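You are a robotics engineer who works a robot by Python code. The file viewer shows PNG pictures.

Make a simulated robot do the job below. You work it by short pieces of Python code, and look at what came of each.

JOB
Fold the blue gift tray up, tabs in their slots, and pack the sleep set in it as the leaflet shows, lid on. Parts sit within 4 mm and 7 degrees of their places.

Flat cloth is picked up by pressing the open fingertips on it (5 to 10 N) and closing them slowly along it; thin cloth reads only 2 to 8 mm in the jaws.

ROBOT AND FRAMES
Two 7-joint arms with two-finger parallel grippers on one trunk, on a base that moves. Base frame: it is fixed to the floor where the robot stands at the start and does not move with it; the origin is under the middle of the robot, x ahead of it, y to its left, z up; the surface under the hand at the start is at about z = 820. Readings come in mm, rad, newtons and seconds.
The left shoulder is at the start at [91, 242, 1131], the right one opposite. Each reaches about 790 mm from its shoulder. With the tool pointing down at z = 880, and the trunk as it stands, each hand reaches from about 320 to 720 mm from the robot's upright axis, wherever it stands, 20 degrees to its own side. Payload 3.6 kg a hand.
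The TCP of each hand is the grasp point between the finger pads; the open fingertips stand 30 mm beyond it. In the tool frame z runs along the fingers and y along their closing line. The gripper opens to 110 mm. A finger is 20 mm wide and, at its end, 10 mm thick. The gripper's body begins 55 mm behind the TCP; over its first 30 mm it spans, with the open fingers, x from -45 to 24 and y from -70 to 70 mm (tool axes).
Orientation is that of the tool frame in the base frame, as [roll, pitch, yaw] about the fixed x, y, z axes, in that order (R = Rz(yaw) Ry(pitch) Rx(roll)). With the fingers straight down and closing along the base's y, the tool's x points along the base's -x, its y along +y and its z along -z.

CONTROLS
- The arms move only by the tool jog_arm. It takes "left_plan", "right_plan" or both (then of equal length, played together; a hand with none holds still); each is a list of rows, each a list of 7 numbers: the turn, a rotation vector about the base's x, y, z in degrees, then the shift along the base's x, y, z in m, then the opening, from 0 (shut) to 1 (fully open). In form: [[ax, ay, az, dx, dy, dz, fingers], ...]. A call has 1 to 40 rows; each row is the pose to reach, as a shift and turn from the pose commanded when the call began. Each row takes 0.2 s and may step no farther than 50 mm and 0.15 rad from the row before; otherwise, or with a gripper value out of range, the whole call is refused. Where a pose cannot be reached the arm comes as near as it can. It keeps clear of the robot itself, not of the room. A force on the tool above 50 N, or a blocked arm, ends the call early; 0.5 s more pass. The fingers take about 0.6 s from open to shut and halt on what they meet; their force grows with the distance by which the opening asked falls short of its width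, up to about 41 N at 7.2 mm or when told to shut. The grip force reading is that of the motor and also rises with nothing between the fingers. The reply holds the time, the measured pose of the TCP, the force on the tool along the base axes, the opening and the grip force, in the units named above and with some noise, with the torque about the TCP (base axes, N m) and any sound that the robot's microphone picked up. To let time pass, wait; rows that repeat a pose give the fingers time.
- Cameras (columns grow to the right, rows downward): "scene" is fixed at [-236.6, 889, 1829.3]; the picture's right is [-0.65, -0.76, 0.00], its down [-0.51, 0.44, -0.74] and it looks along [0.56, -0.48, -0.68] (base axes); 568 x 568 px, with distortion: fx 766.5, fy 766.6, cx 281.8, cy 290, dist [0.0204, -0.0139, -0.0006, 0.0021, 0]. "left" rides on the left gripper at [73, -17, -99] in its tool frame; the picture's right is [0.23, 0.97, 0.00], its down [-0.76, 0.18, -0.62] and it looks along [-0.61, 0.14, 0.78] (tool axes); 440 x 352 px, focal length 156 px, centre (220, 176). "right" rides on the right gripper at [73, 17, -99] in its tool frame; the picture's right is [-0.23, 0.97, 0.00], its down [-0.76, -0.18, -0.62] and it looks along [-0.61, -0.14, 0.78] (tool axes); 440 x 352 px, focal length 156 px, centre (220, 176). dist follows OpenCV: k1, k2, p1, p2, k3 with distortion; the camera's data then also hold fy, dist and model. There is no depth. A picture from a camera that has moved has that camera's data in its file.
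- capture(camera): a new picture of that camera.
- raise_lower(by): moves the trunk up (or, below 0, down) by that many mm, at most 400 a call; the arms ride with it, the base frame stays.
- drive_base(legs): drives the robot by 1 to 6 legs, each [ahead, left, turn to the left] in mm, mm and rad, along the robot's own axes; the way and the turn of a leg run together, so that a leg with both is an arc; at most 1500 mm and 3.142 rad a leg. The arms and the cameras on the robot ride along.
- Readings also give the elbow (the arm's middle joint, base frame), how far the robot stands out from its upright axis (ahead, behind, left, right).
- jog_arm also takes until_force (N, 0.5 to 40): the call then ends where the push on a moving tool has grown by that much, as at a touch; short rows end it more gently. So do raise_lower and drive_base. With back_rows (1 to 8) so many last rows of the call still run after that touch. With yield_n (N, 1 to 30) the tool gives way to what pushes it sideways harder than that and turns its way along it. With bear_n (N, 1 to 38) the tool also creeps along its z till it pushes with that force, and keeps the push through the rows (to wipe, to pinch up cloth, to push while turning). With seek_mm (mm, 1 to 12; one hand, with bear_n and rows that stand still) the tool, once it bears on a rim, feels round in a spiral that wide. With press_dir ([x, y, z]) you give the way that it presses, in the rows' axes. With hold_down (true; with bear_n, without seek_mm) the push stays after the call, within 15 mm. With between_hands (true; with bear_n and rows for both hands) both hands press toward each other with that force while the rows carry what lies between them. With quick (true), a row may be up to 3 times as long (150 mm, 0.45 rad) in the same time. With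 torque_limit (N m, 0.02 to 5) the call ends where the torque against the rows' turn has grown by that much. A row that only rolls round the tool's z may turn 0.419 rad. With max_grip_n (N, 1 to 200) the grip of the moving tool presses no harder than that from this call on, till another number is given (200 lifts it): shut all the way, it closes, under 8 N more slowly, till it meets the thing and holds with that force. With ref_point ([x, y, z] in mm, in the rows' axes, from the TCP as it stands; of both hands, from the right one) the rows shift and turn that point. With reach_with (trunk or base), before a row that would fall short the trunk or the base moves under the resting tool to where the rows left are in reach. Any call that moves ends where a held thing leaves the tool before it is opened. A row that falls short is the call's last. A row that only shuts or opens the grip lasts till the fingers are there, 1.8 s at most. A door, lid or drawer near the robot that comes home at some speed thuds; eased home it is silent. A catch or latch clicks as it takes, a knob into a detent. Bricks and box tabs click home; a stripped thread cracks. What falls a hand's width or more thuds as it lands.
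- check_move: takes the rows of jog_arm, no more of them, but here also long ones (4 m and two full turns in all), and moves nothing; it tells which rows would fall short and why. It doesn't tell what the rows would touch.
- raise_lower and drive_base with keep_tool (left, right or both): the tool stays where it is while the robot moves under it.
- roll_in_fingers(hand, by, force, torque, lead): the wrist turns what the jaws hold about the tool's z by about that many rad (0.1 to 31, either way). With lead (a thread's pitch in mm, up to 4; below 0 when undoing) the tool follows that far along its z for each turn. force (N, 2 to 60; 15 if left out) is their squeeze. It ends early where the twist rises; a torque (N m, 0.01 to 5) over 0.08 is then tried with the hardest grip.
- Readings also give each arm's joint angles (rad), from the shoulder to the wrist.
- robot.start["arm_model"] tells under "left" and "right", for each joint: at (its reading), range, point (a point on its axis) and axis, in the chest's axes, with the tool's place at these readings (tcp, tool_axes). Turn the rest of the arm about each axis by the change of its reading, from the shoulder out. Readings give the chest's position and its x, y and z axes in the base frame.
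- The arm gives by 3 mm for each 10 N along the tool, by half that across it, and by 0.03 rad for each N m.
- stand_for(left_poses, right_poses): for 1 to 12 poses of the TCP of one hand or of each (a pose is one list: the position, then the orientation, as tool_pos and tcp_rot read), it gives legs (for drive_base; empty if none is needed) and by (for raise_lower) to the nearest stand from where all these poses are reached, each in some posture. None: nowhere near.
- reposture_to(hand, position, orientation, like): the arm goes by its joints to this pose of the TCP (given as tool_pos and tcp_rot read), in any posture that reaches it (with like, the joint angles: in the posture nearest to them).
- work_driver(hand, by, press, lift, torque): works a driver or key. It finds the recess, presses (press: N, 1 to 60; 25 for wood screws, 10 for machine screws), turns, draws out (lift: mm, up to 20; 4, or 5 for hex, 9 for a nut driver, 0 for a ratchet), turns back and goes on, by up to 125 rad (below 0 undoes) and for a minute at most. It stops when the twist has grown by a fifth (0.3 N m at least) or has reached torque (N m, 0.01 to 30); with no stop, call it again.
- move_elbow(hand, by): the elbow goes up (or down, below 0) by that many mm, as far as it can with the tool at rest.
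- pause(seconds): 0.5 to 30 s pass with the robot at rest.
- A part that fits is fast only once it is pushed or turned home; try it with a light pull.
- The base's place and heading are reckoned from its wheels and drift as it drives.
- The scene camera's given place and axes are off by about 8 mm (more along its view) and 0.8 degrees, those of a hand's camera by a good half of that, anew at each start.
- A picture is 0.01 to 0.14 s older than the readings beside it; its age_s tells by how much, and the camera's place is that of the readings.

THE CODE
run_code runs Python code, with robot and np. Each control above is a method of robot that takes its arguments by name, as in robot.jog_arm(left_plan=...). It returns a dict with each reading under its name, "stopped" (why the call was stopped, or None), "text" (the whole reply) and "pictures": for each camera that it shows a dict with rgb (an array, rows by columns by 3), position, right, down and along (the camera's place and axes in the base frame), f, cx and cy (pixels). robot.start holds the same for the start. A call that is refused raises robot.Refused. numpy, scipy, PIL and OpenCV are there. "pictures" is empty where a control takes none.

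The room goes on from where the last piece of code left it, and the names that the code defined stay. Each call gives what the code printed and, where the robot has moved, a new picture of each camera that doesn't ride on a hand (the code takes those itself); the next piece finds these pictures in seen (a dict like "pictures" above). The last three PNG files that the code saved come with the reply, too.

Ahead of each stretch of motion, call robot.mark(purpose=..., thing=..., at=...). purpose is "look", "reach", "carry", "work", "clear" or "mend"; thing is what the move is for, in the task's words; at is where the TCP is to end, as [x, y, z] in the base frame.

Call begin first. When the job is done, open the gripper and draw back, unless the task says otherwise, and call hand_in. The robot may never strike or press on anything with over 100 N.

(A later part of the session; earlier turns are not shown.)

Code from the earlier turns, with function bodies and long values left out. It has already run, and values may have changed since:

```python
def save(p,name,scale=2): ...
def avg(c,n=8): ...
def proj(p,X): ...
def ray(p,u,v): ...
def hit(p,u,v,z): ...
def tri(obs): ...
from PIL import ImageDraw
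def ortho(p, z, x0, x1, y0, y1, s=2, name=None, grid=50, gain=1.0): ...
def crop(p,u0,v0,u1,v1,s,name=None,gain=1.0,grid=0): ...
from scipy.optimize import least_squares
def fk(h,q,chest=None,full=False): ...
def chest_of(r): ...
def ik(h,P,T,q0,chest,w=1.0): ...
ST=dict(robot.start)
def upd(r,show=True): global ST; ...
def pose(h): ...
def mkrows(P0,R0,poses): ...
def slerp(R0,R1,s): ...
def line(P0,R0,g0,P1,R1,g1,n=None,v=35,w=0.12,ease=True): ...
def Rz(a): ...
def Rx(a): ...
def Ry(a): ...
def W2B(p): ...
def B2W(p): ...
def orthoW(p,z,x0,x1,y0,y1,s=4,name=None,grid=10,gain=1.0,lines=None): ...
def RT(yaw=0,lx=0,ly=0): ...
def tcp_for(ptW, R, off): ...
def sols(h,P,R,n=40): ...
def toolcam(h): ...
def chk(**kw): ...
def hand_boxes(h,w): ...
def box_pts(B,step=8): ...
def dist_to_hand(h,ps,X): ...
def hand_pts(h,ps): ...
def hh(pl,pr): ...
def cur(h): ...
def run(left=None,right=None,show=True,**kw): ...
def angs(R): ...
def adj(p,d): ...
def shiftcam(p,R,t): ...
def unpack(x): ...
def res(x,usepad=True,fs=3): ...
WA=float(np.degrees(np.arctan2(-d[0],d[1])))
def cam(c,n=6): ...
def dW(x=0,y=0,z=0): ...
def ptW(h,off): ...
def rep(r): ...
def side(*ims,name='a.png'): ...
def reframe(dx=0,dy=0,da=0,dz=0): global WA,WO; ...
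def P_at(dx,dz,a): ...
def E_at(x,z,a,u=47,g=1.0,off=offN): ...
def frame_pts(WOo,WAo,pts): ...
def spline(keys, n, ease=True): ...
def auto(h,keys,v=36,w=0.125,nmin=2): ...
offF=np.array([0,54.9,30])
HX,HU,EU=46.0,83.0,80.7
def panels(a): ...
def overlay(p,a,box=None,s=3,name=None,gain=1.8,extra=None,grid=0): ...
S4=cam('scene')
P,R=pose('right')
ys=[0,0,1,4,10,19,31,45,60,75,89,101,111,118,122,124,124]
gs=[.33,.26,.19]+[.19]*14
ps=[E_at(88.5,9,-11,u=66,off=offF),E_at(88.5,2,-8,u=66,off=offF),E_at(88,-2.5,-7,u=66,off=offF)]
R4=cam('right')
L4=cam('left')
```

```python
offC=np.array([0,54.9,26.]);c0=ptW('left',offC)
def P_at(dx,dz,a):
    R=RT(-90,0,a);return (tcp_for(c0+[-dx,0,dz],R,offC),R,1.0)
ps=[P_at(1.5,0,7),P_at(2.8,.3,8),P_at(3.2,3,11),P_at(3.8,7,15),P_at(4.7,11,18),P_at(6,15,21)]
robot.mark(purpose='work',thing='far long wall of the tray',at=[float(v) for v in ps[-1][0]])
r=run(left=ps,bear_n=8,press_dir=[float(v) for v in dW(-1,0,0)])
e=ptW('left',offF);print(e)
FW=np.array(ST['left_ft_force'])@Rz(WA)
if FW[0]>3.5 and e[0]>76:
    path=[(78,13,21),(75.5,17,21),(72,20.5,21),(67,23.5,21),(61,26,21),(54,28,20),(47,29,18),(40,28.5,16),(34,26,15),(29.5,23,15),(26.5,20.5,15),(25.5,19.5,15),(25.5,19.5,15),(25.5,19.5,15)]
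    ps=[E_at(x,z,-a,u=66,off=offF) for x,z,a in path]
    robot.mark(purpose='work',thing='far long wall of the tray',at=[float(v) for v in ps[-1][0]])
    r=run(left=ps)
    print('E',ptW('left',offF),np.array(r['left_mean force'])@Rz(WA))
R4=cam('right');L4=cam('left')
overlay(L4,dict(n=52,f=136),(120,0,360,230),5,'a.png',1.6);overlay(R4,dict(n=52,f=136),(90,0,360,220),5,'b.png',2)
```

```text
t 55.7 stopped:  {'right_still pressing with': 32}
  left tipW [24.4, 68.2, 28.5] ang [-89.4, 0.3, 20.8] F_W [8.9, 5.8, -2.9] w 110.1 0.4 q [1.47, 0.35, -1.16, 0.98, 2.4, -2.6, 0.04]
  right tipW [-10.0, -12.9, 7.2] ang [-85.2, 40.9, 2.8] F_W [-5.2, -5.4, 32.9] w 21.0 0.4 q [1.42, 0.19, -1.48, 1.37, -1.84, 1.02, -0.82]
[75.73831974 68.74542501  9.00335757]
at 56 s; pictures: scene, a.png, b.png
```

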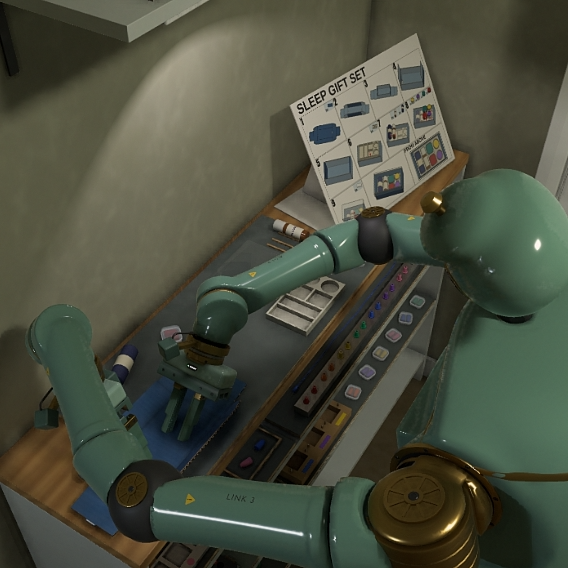

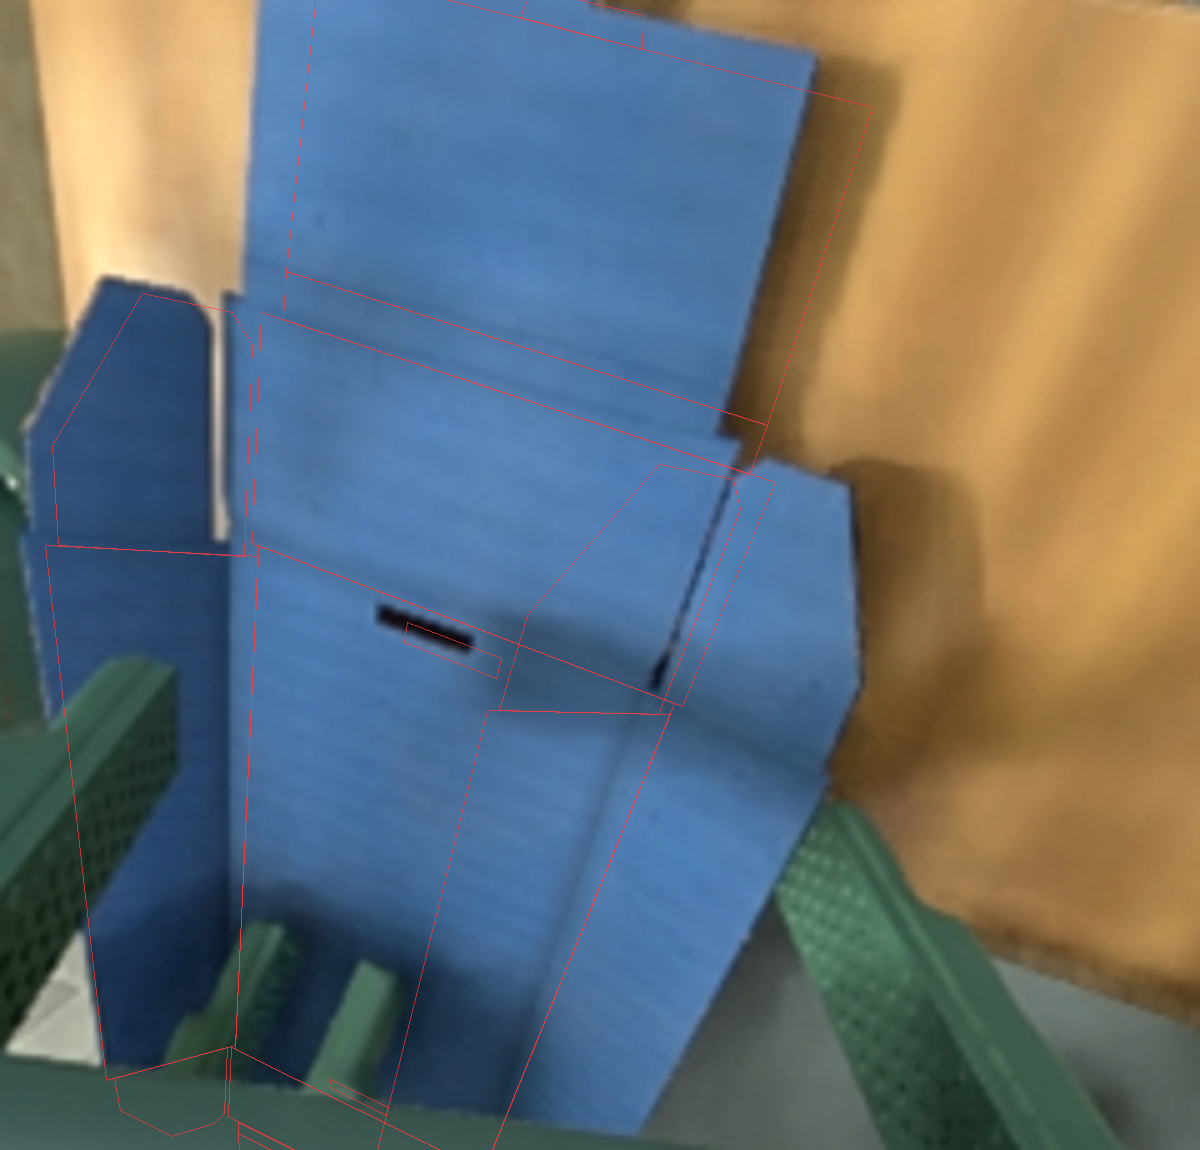

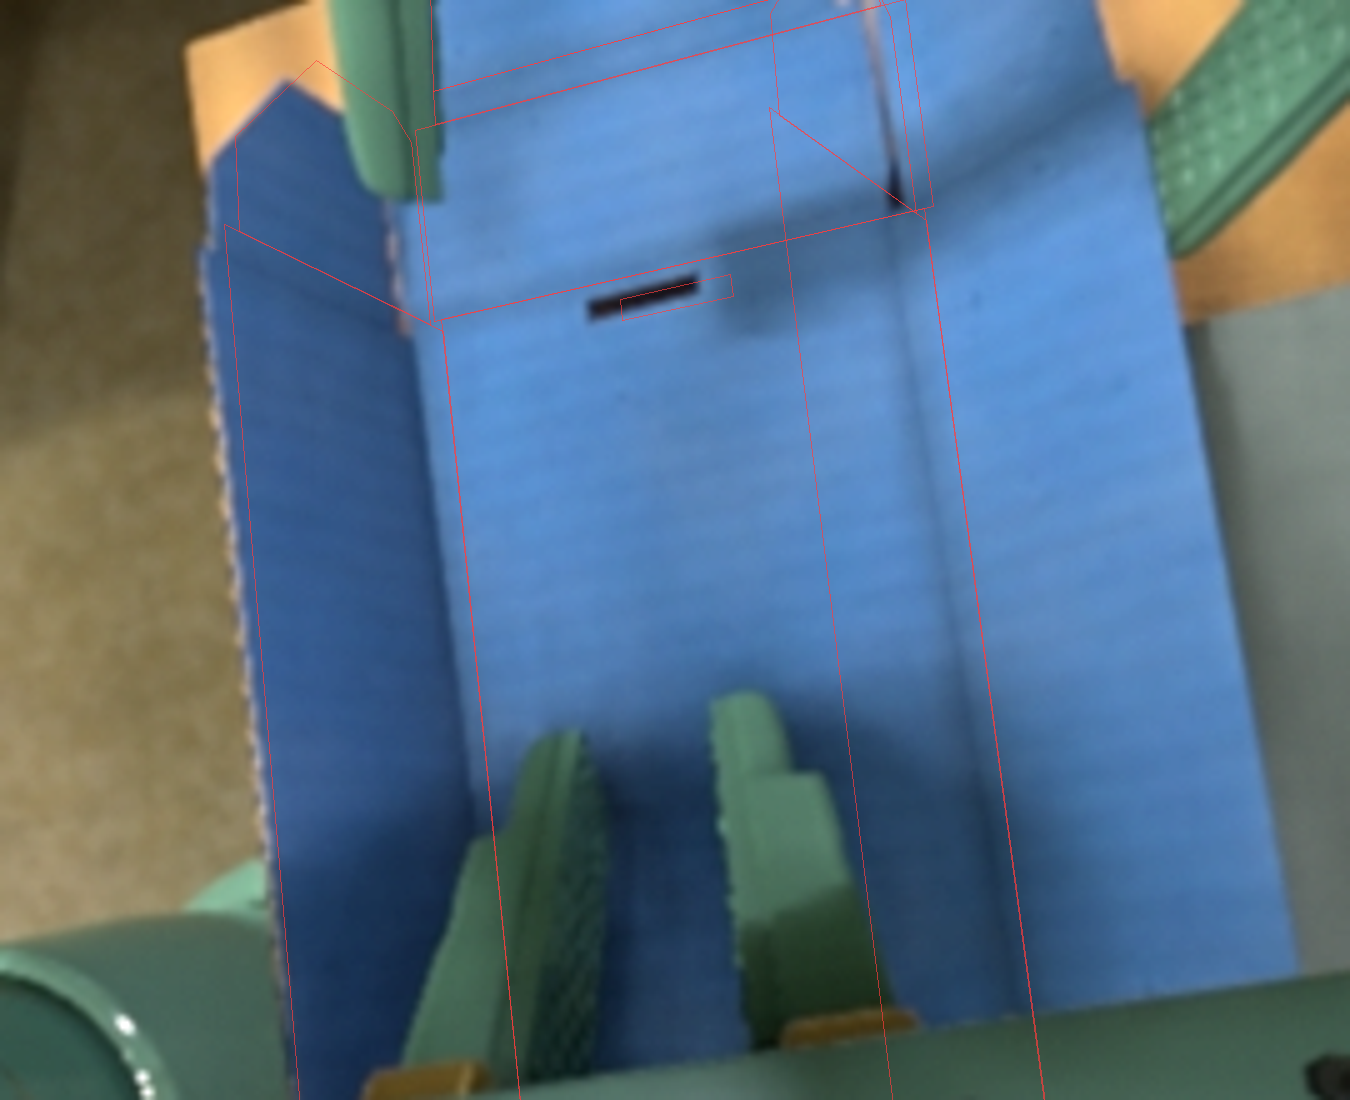

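```python
def fitpose(obs,apply=True,extra=None):
    # obs: list of (picture, (u,v), modelpoint W)
    def f(x):
        R=Rz(x[2]);return np.concatenate([proj(p,W2B((R@np.array(m,float)+[x[0],x[1],0])[None]))[0]-uv for p,uv,m in obs]+[[x[2]*.02]])
    s=least_squares(f,[0,0,0]);print('pose',s.x.round(2),'res',s.fun.round(1).tolist())
    if apply:reframe(*s.x)
    return s.x
def px(x,y,box,s): return (box[0]+x/s-.5,box[1]+y/s-.5)
bL=(120,0);bR=(90,0)
obs=[(L4,px(425,629,bL,5),(0,76.8,0)),(L4,px(655,688,bL,5),(48.3,81,0)),(L4,px(818,57,bL,5),(40.5,166,0)),(L4,px(740,441,bL,5),(47.5,123,0)),(L4,px(222,292,bL,5),(-47.5,123,0)),(R4,px(643,297,bR,5),(0,76.8,0))]
fitpose(obs)
rep(ST);print(ptW('left',offF))
overlay(L4,dict(n=52,f=21),(120,0,360,230),5,'a.png',1.6)
```

```text
pose [-4.61  2.32  1.46] res [0.0, -0.0, 0.2, 0.1, -0.1, -0.4, -0.4, 0.6, 0.5, 0.2, -0.5, -0.5, 0.0]
t 55.7 stopped:  {'left_mean force': [0.11, 0.13, 0.19], 'right_mean force': [1.88, -5.14, 31.48], 'right_still pressing with': 32}
  left tipW [30.7, 65.1, 28.5] ang [-90.8, 0.8, 20.8] F_W [9.0, 5.6, -2.9] w 110.1 0.4 q [1.47, 0.35, -1.16, 0.98, 2.4, -2.6, 0.04]
  right tipW [-5.8, -15.1, 7.2] ang [-87.2, 41.0, 1.5] F_W [-5.3, -5.3, 32.9] w 21.0 0.4 q [1.42, 0.19, -1.48, 1.37, -1.84, 1.02, -0.82]
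[82.01441669 64.35144687  9.00335757]
at 56 s; pictures: a.png
```

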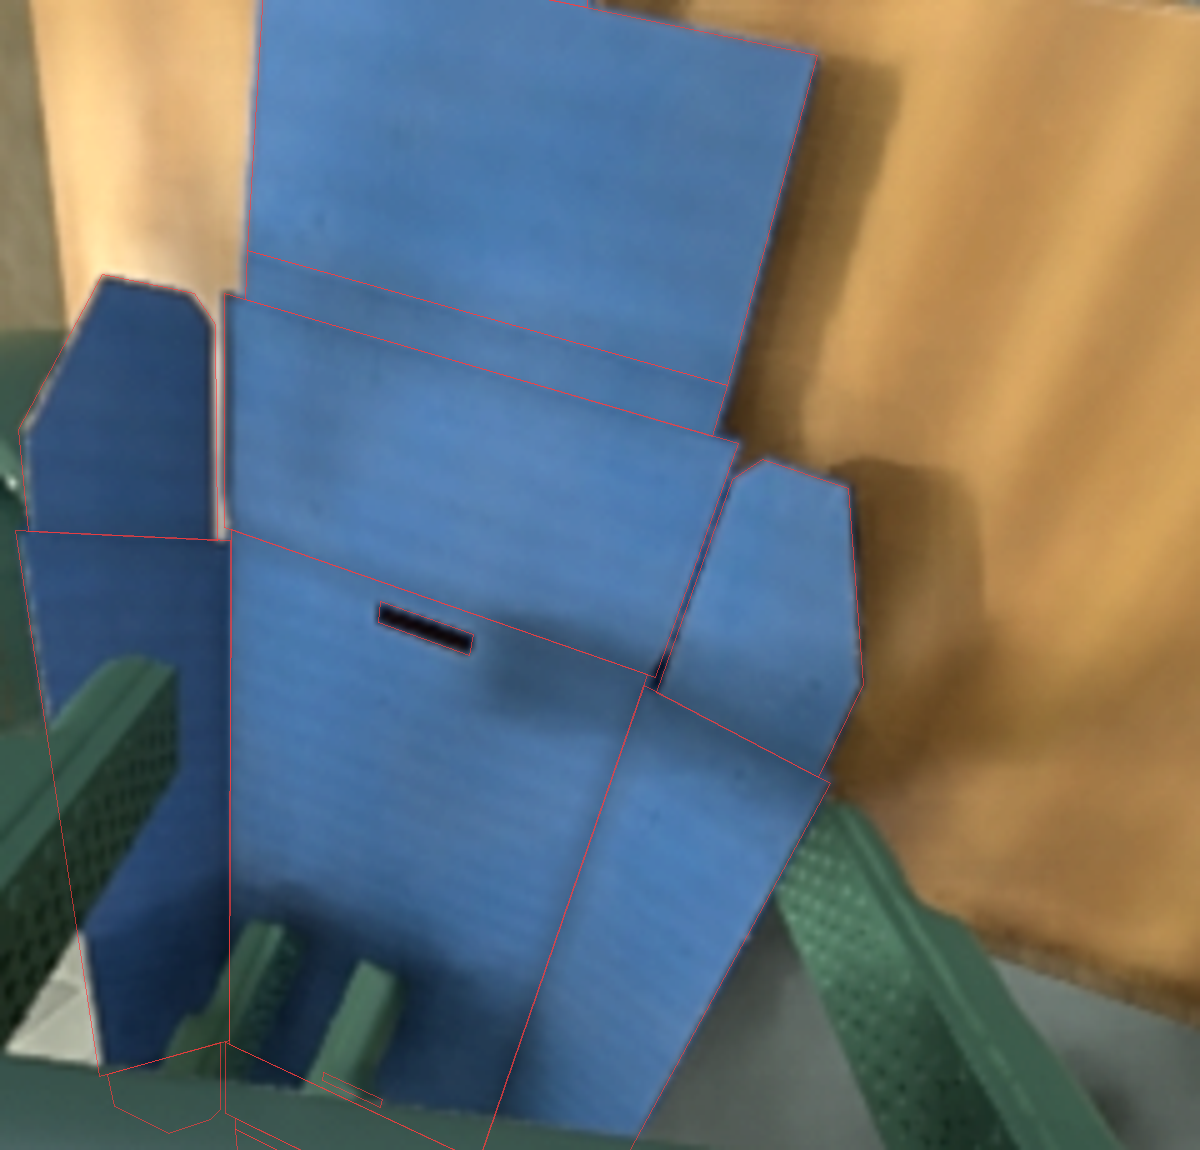

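```python
path=[(80.8,13,21),(78.3,17,21),(74.5,20.5,21),(69,23.5,21),(62.5,26,21),(55,28,20),(47.5,29,18),(40.5,28.5,16),(35,26.5,15),(32,24.5,15),(31,23.7,15),(31,23.7,15),(31,23.7,15)]
ps=[E_at(x,z,-a,u=64.5,off=offF) for x,z,a in path]
robot.mark(purpose='work',thing='far long wall of the tray',at=[float(v) for v in ps[-1][0]])
r=run(left=ps)
print('E',ptW('left',offF),np.array(r['left_mean force'])@Rz(WA))
R4=cam('right');L4=cam('left')
overlay(L4,dict(n=52,f=126),(120,0,360,230),5,'a.png',1.6);overlay(R4,dict(n=52,f=126),(90,0,360,220),5,'b.png',2)
```

```text
t 58.4 stopped:  {'left_mean force': [3.03, 1.28, 3.53], 'right_mean force': [-2.85, -3.4, 30.96], 'right_still pressing with': 32}
  left tipW [-23.9, 62.7, 40.6] ang [-90.4, -0.2, 14.9] F_W [3.2, -0.6, 3.0] w 110.1 0.1 q [1.46, 0.6, -1.25, 1.49, 2.39, -2.37, 0.16]
  right tipW [-6.0, -15.0, 7.2] ang [-87.2, 41.1, 1.4] F_W [-3.3, -3.2, 31.0] w 21.0 0.4 q [1.42, 0.19, -1.48, 1.36, -1.84, 1.02, -0.82]
E [29.1215849  62.29320589 26.53784077] [3.26341631 0.41159932 3.53      ]
at 58 s; pictures: scene, a.png, b.png
```

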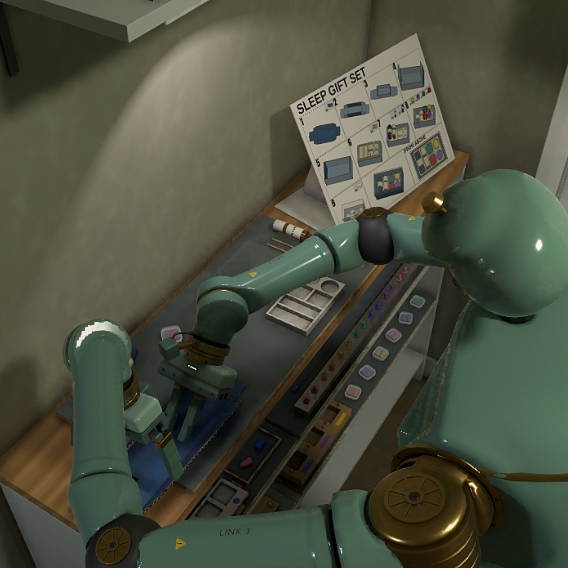

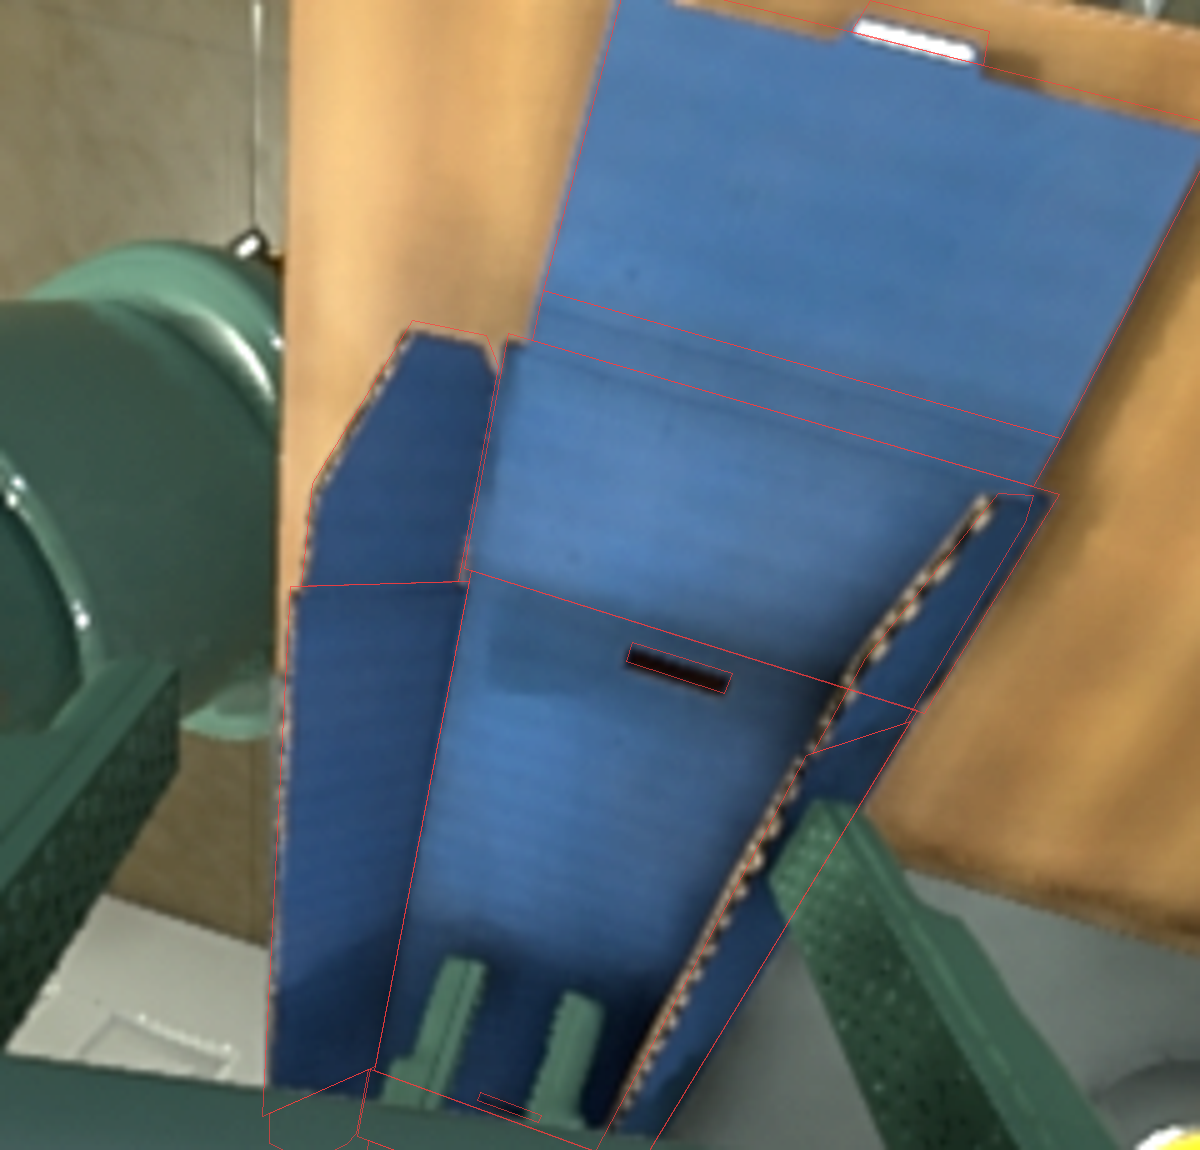

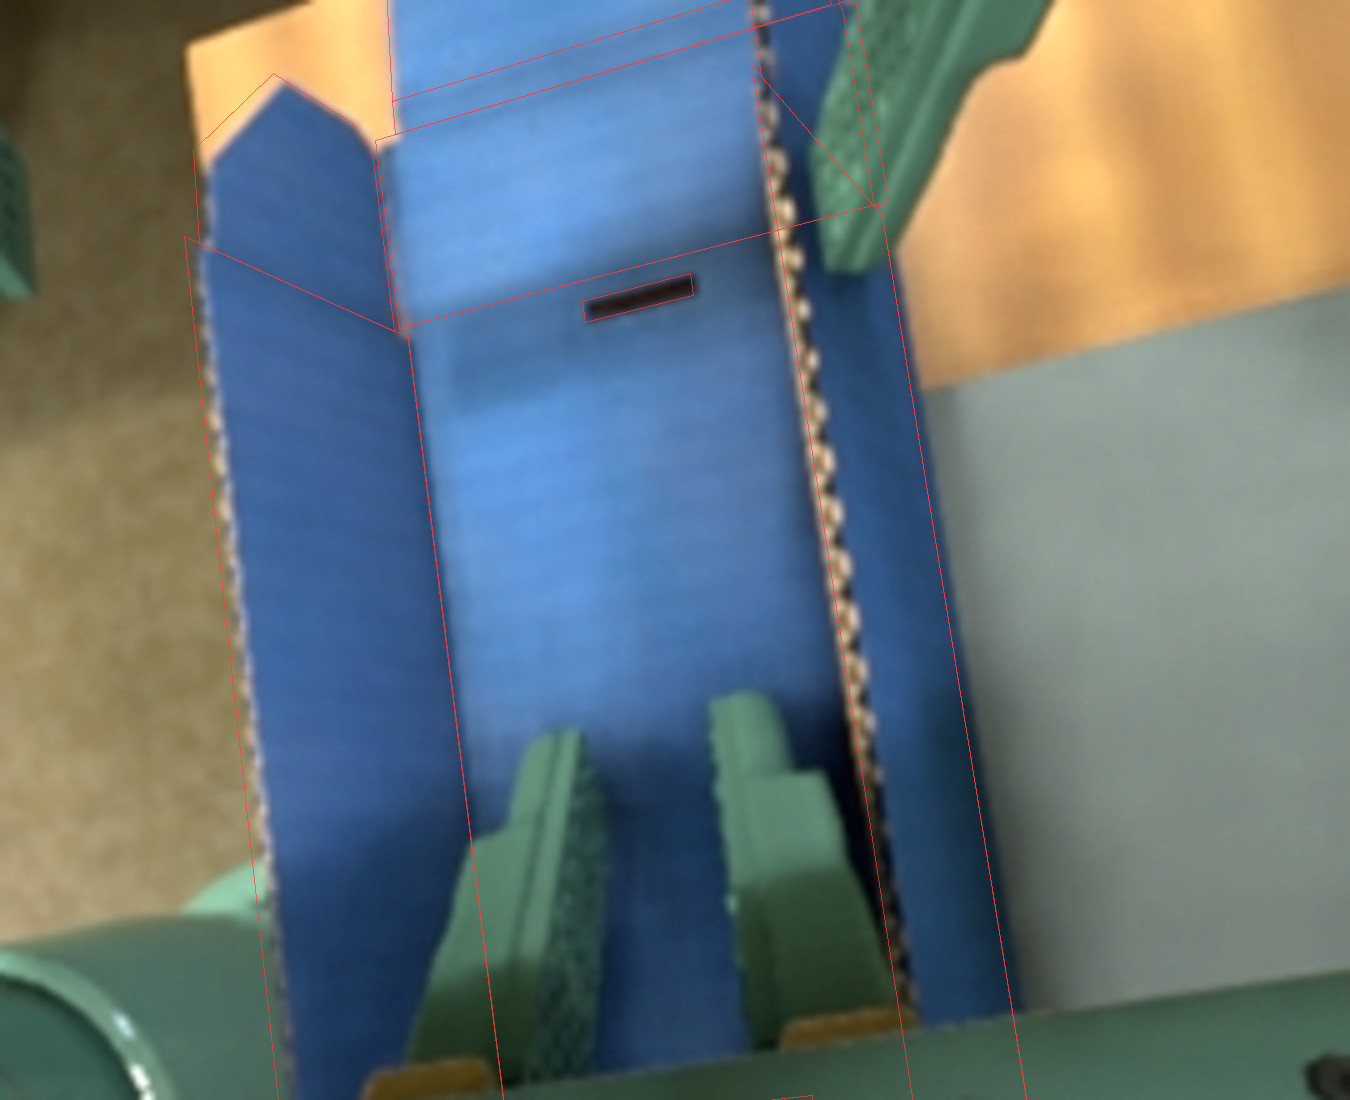

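```python
def TIP(x,u,z,yaw=-90,lx=0,ly=0,w=110,off=(0,0,30)):
    R=RT(yaw,lx,ly);return (tcp_for((x,u,z),R,off),R,w/110)
ps=[E_at(31,26.5,-9,u=62,off=offF),E_at(33,27,-3,u=62,off=offF),TIP(-17,62,26),TIP(-8,62,26),TIP(-1,62,26),TIP(1,62,26)]
robot.mark(purpose='work',thing='long walls of the tray',at=[float(v) for v in ps[-1][0]])
r=run(left=ps)
P,R=pose('right')
Rh=RT(-90,40,0);Ph=tcp_for((0,-23,0.5),Rh,(-10,0,30))
robot.mark(purpose='reach',thing='blue gift tray',at=[float(v) for v in Ph])
# the commanded pose lies about 7 mm below the measured one while it presses
r=run(right=[(P+dW(0,0,7),R,.19),(P+dW(1,0,11),R,.1),(Ph+dW(0,0,11),Rh,0.0),(Ph+dW(0,0,9),Rh,0.0)])
R4=cam('right');L4=cam('left')
overlay(L4,dict(n=78,f=78),(120,0,360,230),5,'a.png',1.6);overlay(R4,dict(n=78,f=78),(90,0,360,220),5,'b.png',2)
```

```text
t 60.0 stopped:  {'right_still pressing with': 32}
  left tipW [0.3, 60.4, 24.2] ang [-90.2, -0.2, 0.8] F_W [-1.5, 0.2, 2.1] w 110.1 0.3 q [1.33, 0.63, -1.12, 1.64, 2.02, -2.22, 0.08]
  right tipW [-5.8, -15.0, 7.2] ang [-87.5, 41.1, 1.2] F_W [-2.4, -3.6, 30.4] w 21.0 0.4 q [1.42, 0.19, -1.48, 1.36, -1.84, 1.02, -0.82]
t 61.1 stopped:  {}
  left tipW [2.7, 61.5, 22.1] ang [-90.1, -0.3, 0.3] F_W [0.7, 0.1, 0.6] w 110.1 0.0 q [1.32, 0.63, -1.11, 1.64, 2.01, -2.21, 0.08]
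  right tipW [-3.5, -13.6, 6.5] ang [-90.0, 39.6, 0.2] F_W [-7.2, 1.0, 14.9] w 0.0 31.8 q [1.44, 0.18, -1.49, 1.36, -1.86, 1.03, -0.76]
at 61 s; pictures: scene, a.png, b.png
```

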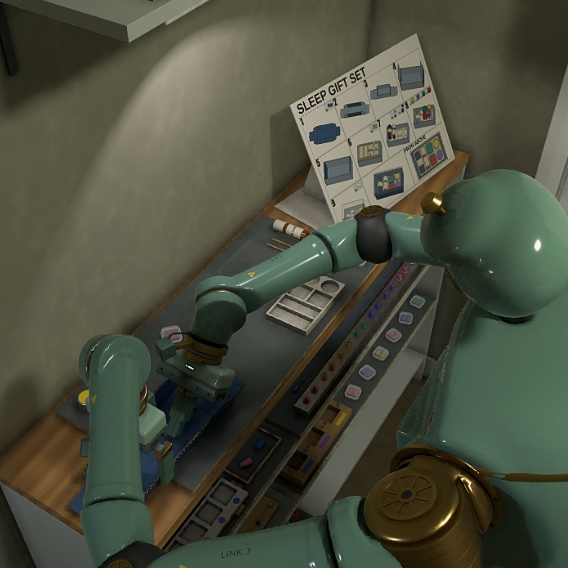

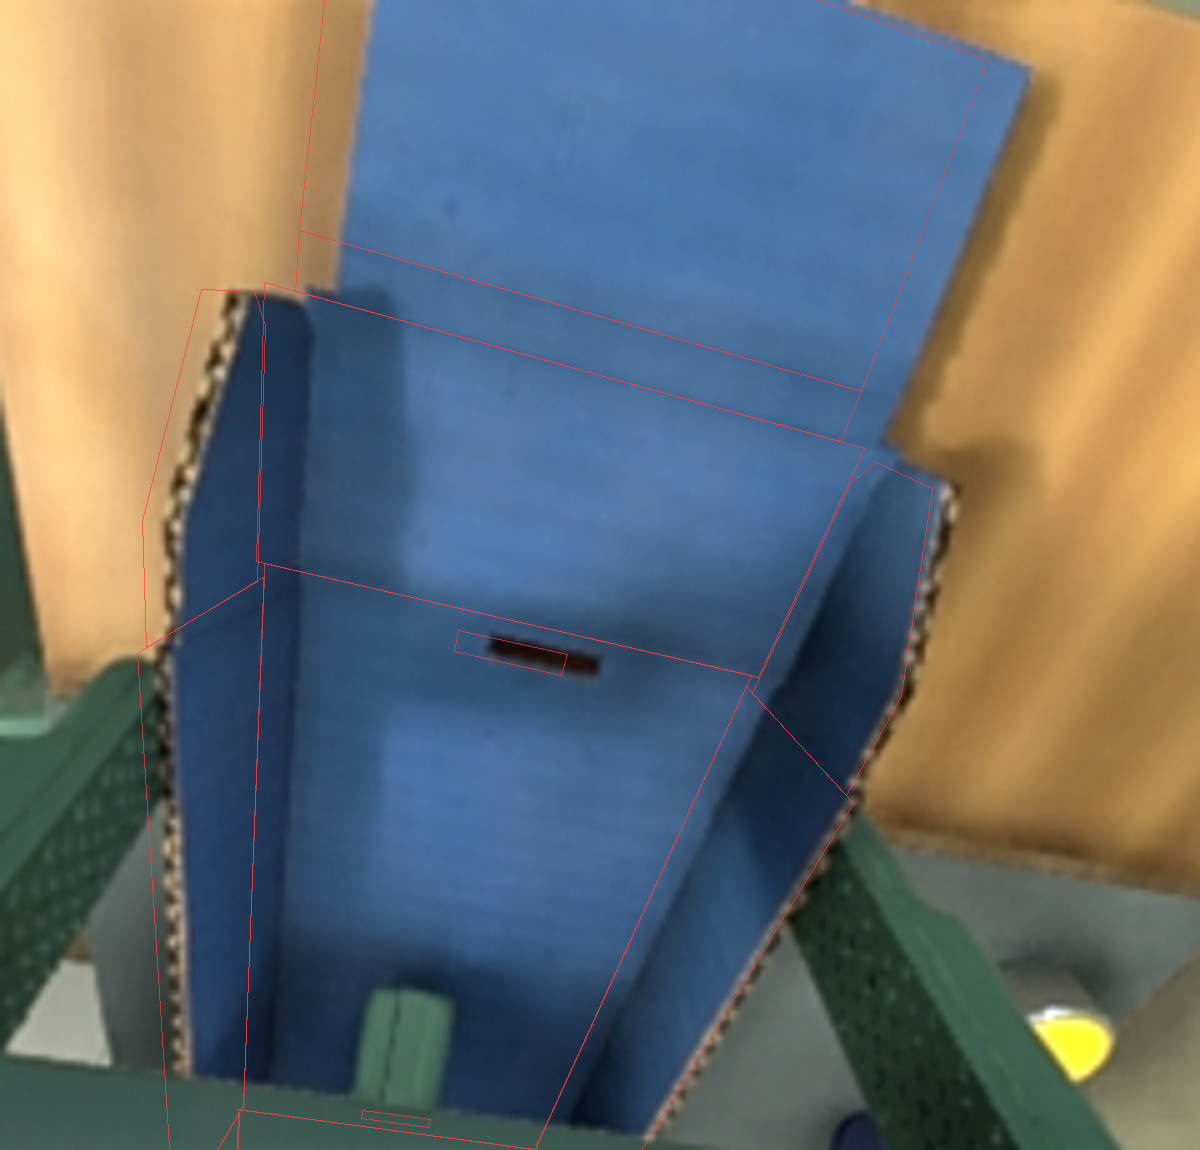

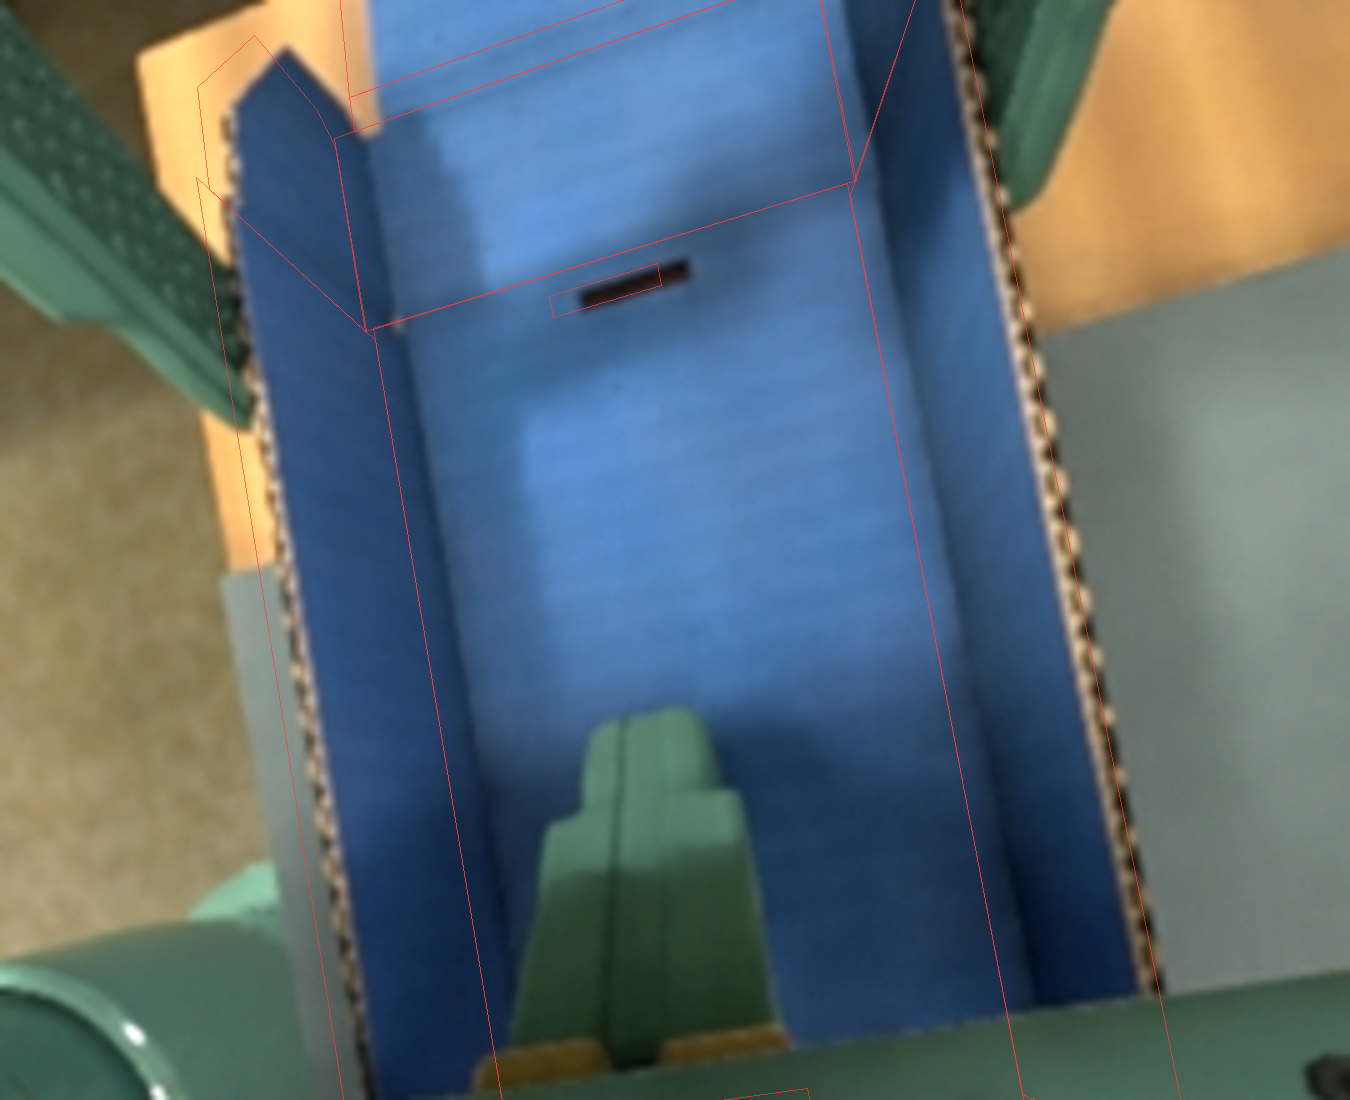

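```python
obs=[(L4,px(545,654,bL,5),(0,76.8,0)),(L4,px(1031,68,bL,5),(40.5,166,0)),(L4,px(305,285,bL,5),(-47.5,123,0)),(L4,px(884,443,bL,5),(43.2,123,0)),(R4,px(635,285,bR,5),(0,76.8,0))]
fitpose(obs);rep(ST)
P,R=pose('right');x=ptW('right',(0,0,30))[0]
robot.mark(purpose='mend',thing='blue gift tray',at=[float(v) for v in P+dW(-x,0,0)])
r=run(right=[(P+dW(-2,0,7),R,0),(P+dW(-2,0,13),R,0),(P+dW(-x-2.5,0,13),R,0),(P+dW(-x-2.5,0,9),R,0)])
R4=cam('right');L4=cam('left')
overlay(L4,dict(n=80,f=78),(120,0,360,230),5,'a.png',1.6);overlay(R4,dict(n=80,f=78),(90,0,360,220),5,'b.png',2)
```

```text
pose [ 5.93  0.82 -0.01] res [-0.5, 0.5, 0.6, -0.4, 0.4, 0.4, -1.4, 0.5, 0.1, -1.5, -0.0]
t 61.1 stopped:  {'left_mean force': [3.03, 1.28, 3.53], 'right_mean force': [-2.85, -3.4, 30.96], 'right_still pressing with': 32}
  left tipW [-3.2, 60.7, 22.1] ang [-90.1, -0.3, 0.3] F_W [0.7, 0.1, 0.6] w 110.1 0.0 q [1.32, 0.63, -1.11, 1.64, 2.01, -2.21, 0.08]
  right tipW [-9.4, -14.4, 6.5] ang [-90.0, 39.6, 0.2] F_W [-7.2, 1.0, 14.9] w 0.0 31.8 q [1.44, 0.18, -1.49, 1.36, -1.86, 1.03, -0.76]
t 62.8 stopped:  {}
  left tipW [-3.4, 60.0, 22.5] ang [-90.2, -0.3, 0.5] F_W [0.3, -0.3, 1.3] w 110.1 0.1 q [1.33, 0.63, -1.11, 1.64, 2.02, -2.21, 0.08]
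  right tipW [1.8, -14.9, 8.9] ang [-90.5, 38.6, -0.4] F_W [-0.4, 0.6, -0.6] w 0.0 32.1 q [1.46, 0.17, -1.5, 1.32, -1.85, 1.05, -0.78]
at 63 s; pictures: scene, a.png, b.png
```

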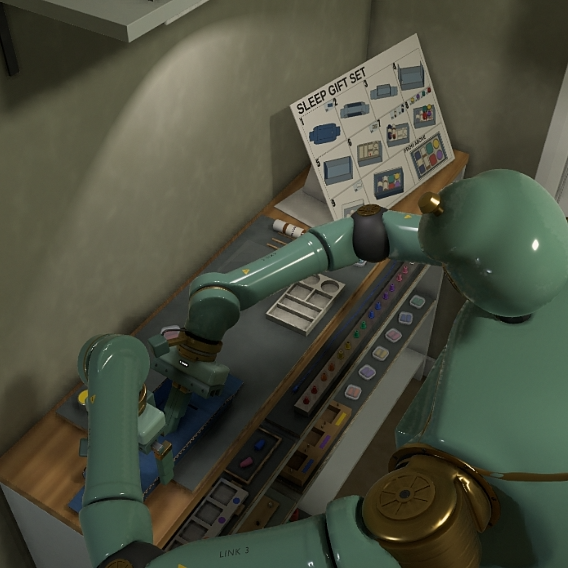

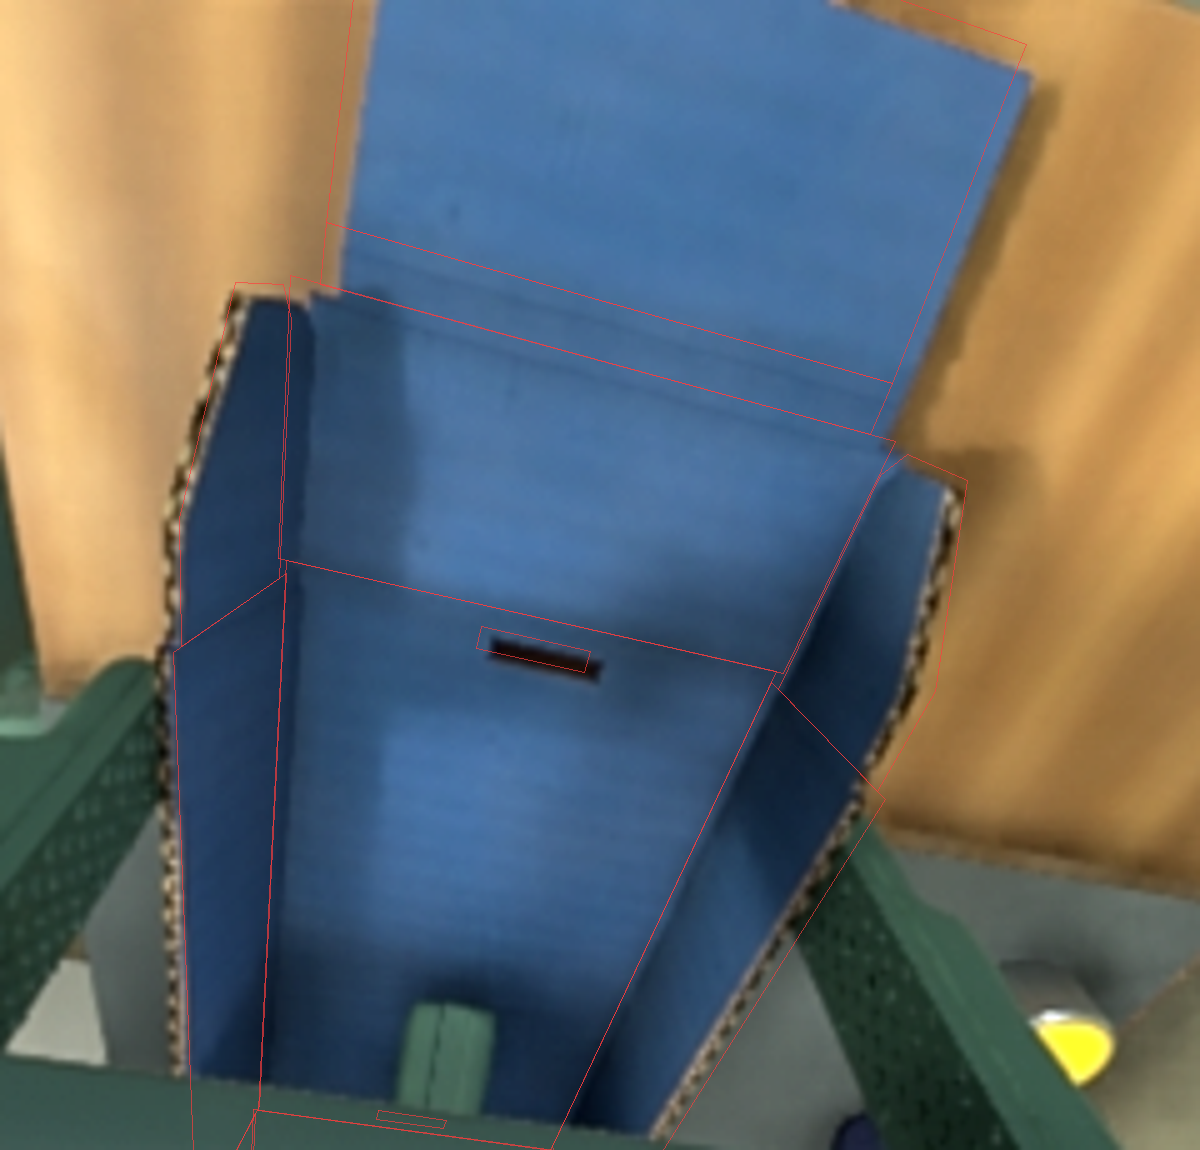

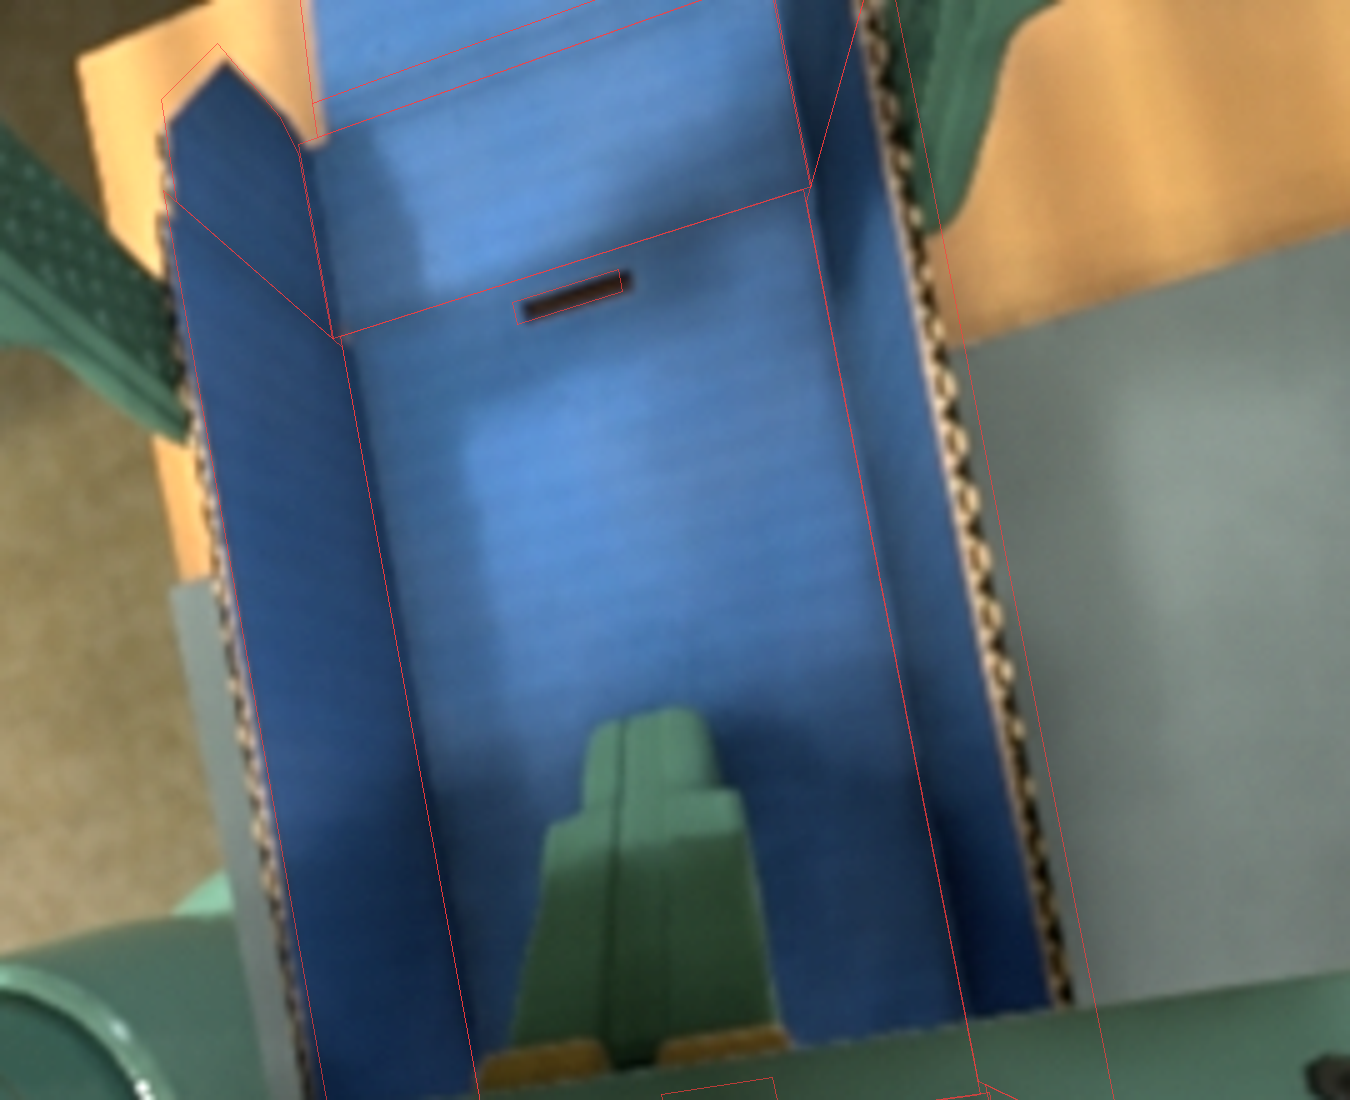

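```python
reframe(1.8,-0.8,0)
robot.mark(purpose='work',thing='blue gift tray',at=[float(v) for v in pose('right')[0]])
r=run(right=[cur('right')]*5,bear_n=22,press_dir=[0,0,-1],hold_down=True)
ps=[TIP(-2,61,25,w=106),TIP(0,61,28,w=98),TIP(0,61,28.5,w=86),TIP(0,61,27.5,w=75),TIP(0,61,25.5,w=65),TIP(0,61,23,w=57),TIP(0,61,21,w=52),TIP(0,61,20,w=50),TIP(0,61,20,w=50),TIP(0,61,20,w=50)]
robot.mark(purpose='work',thing='long walls of the tray',at=[float(v) for v in ps[-1][0]])
r=run(left=ps)
R4=cam('right');L4=cam('left')
overlay(L4,dict(n=138,f=138),(120,0,360,230),5,'a.png',1.6);overlay(R4,dict(n=138,f=138),(90,0,360,220),5,'b.png',2)
```

```text
t 63.9 stopped:  {'left_mean force': [0.69, 0.41, 0.2], 'right_mean force': [-0.15, -0.75, 15.97], 'right_still pressing with': 22}
  left tipW [-5.1, 60.6, 21.3] ang [-90.1, -0.2, 0.6] F_W [0.9, -0.5, -0.1] w 110.1 0.0 q [1.32, 0.63, -1.11, 1.64, 2.01, -2.21, 0.07]
  right tipW [0.7, -14.6, 6.7] ang [-90.4, 39.6, -0.7] F_W [-1.3, -1.5, 23.1] w 0.0 31.9 q [1.44, 0.17, -1.49, 1.32, -1.85, 1.03, -0.79]
t 66.1 stopped:  {'left_mean force': [-0.22, 0.44, 6.84], 'right_mean force': [0.89, 0.02, 21.96], 'right_still pressing with': 22}
  left tipW [-0.8, 63.7, 24.9] ang [-90.0, 0.4, -0.2] F_W [-0.3, 0.6, 6.3] w 50.5 1.4 q [1.33, 0.62, -1.12, 1.63, 2.01, -2.21, 0.07]
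  right tipW [0.7, -14.4, 6.8] ang [-90.4, 39.8, -0.7] F_W [0.6, -0.3, 22.0] w 0.0 31.9 q [1.44, 0.17, -1.49, 1.32, -1.85, 1.03, -0.79]
at 66 s; pictures: scene, a.png, b.png
```

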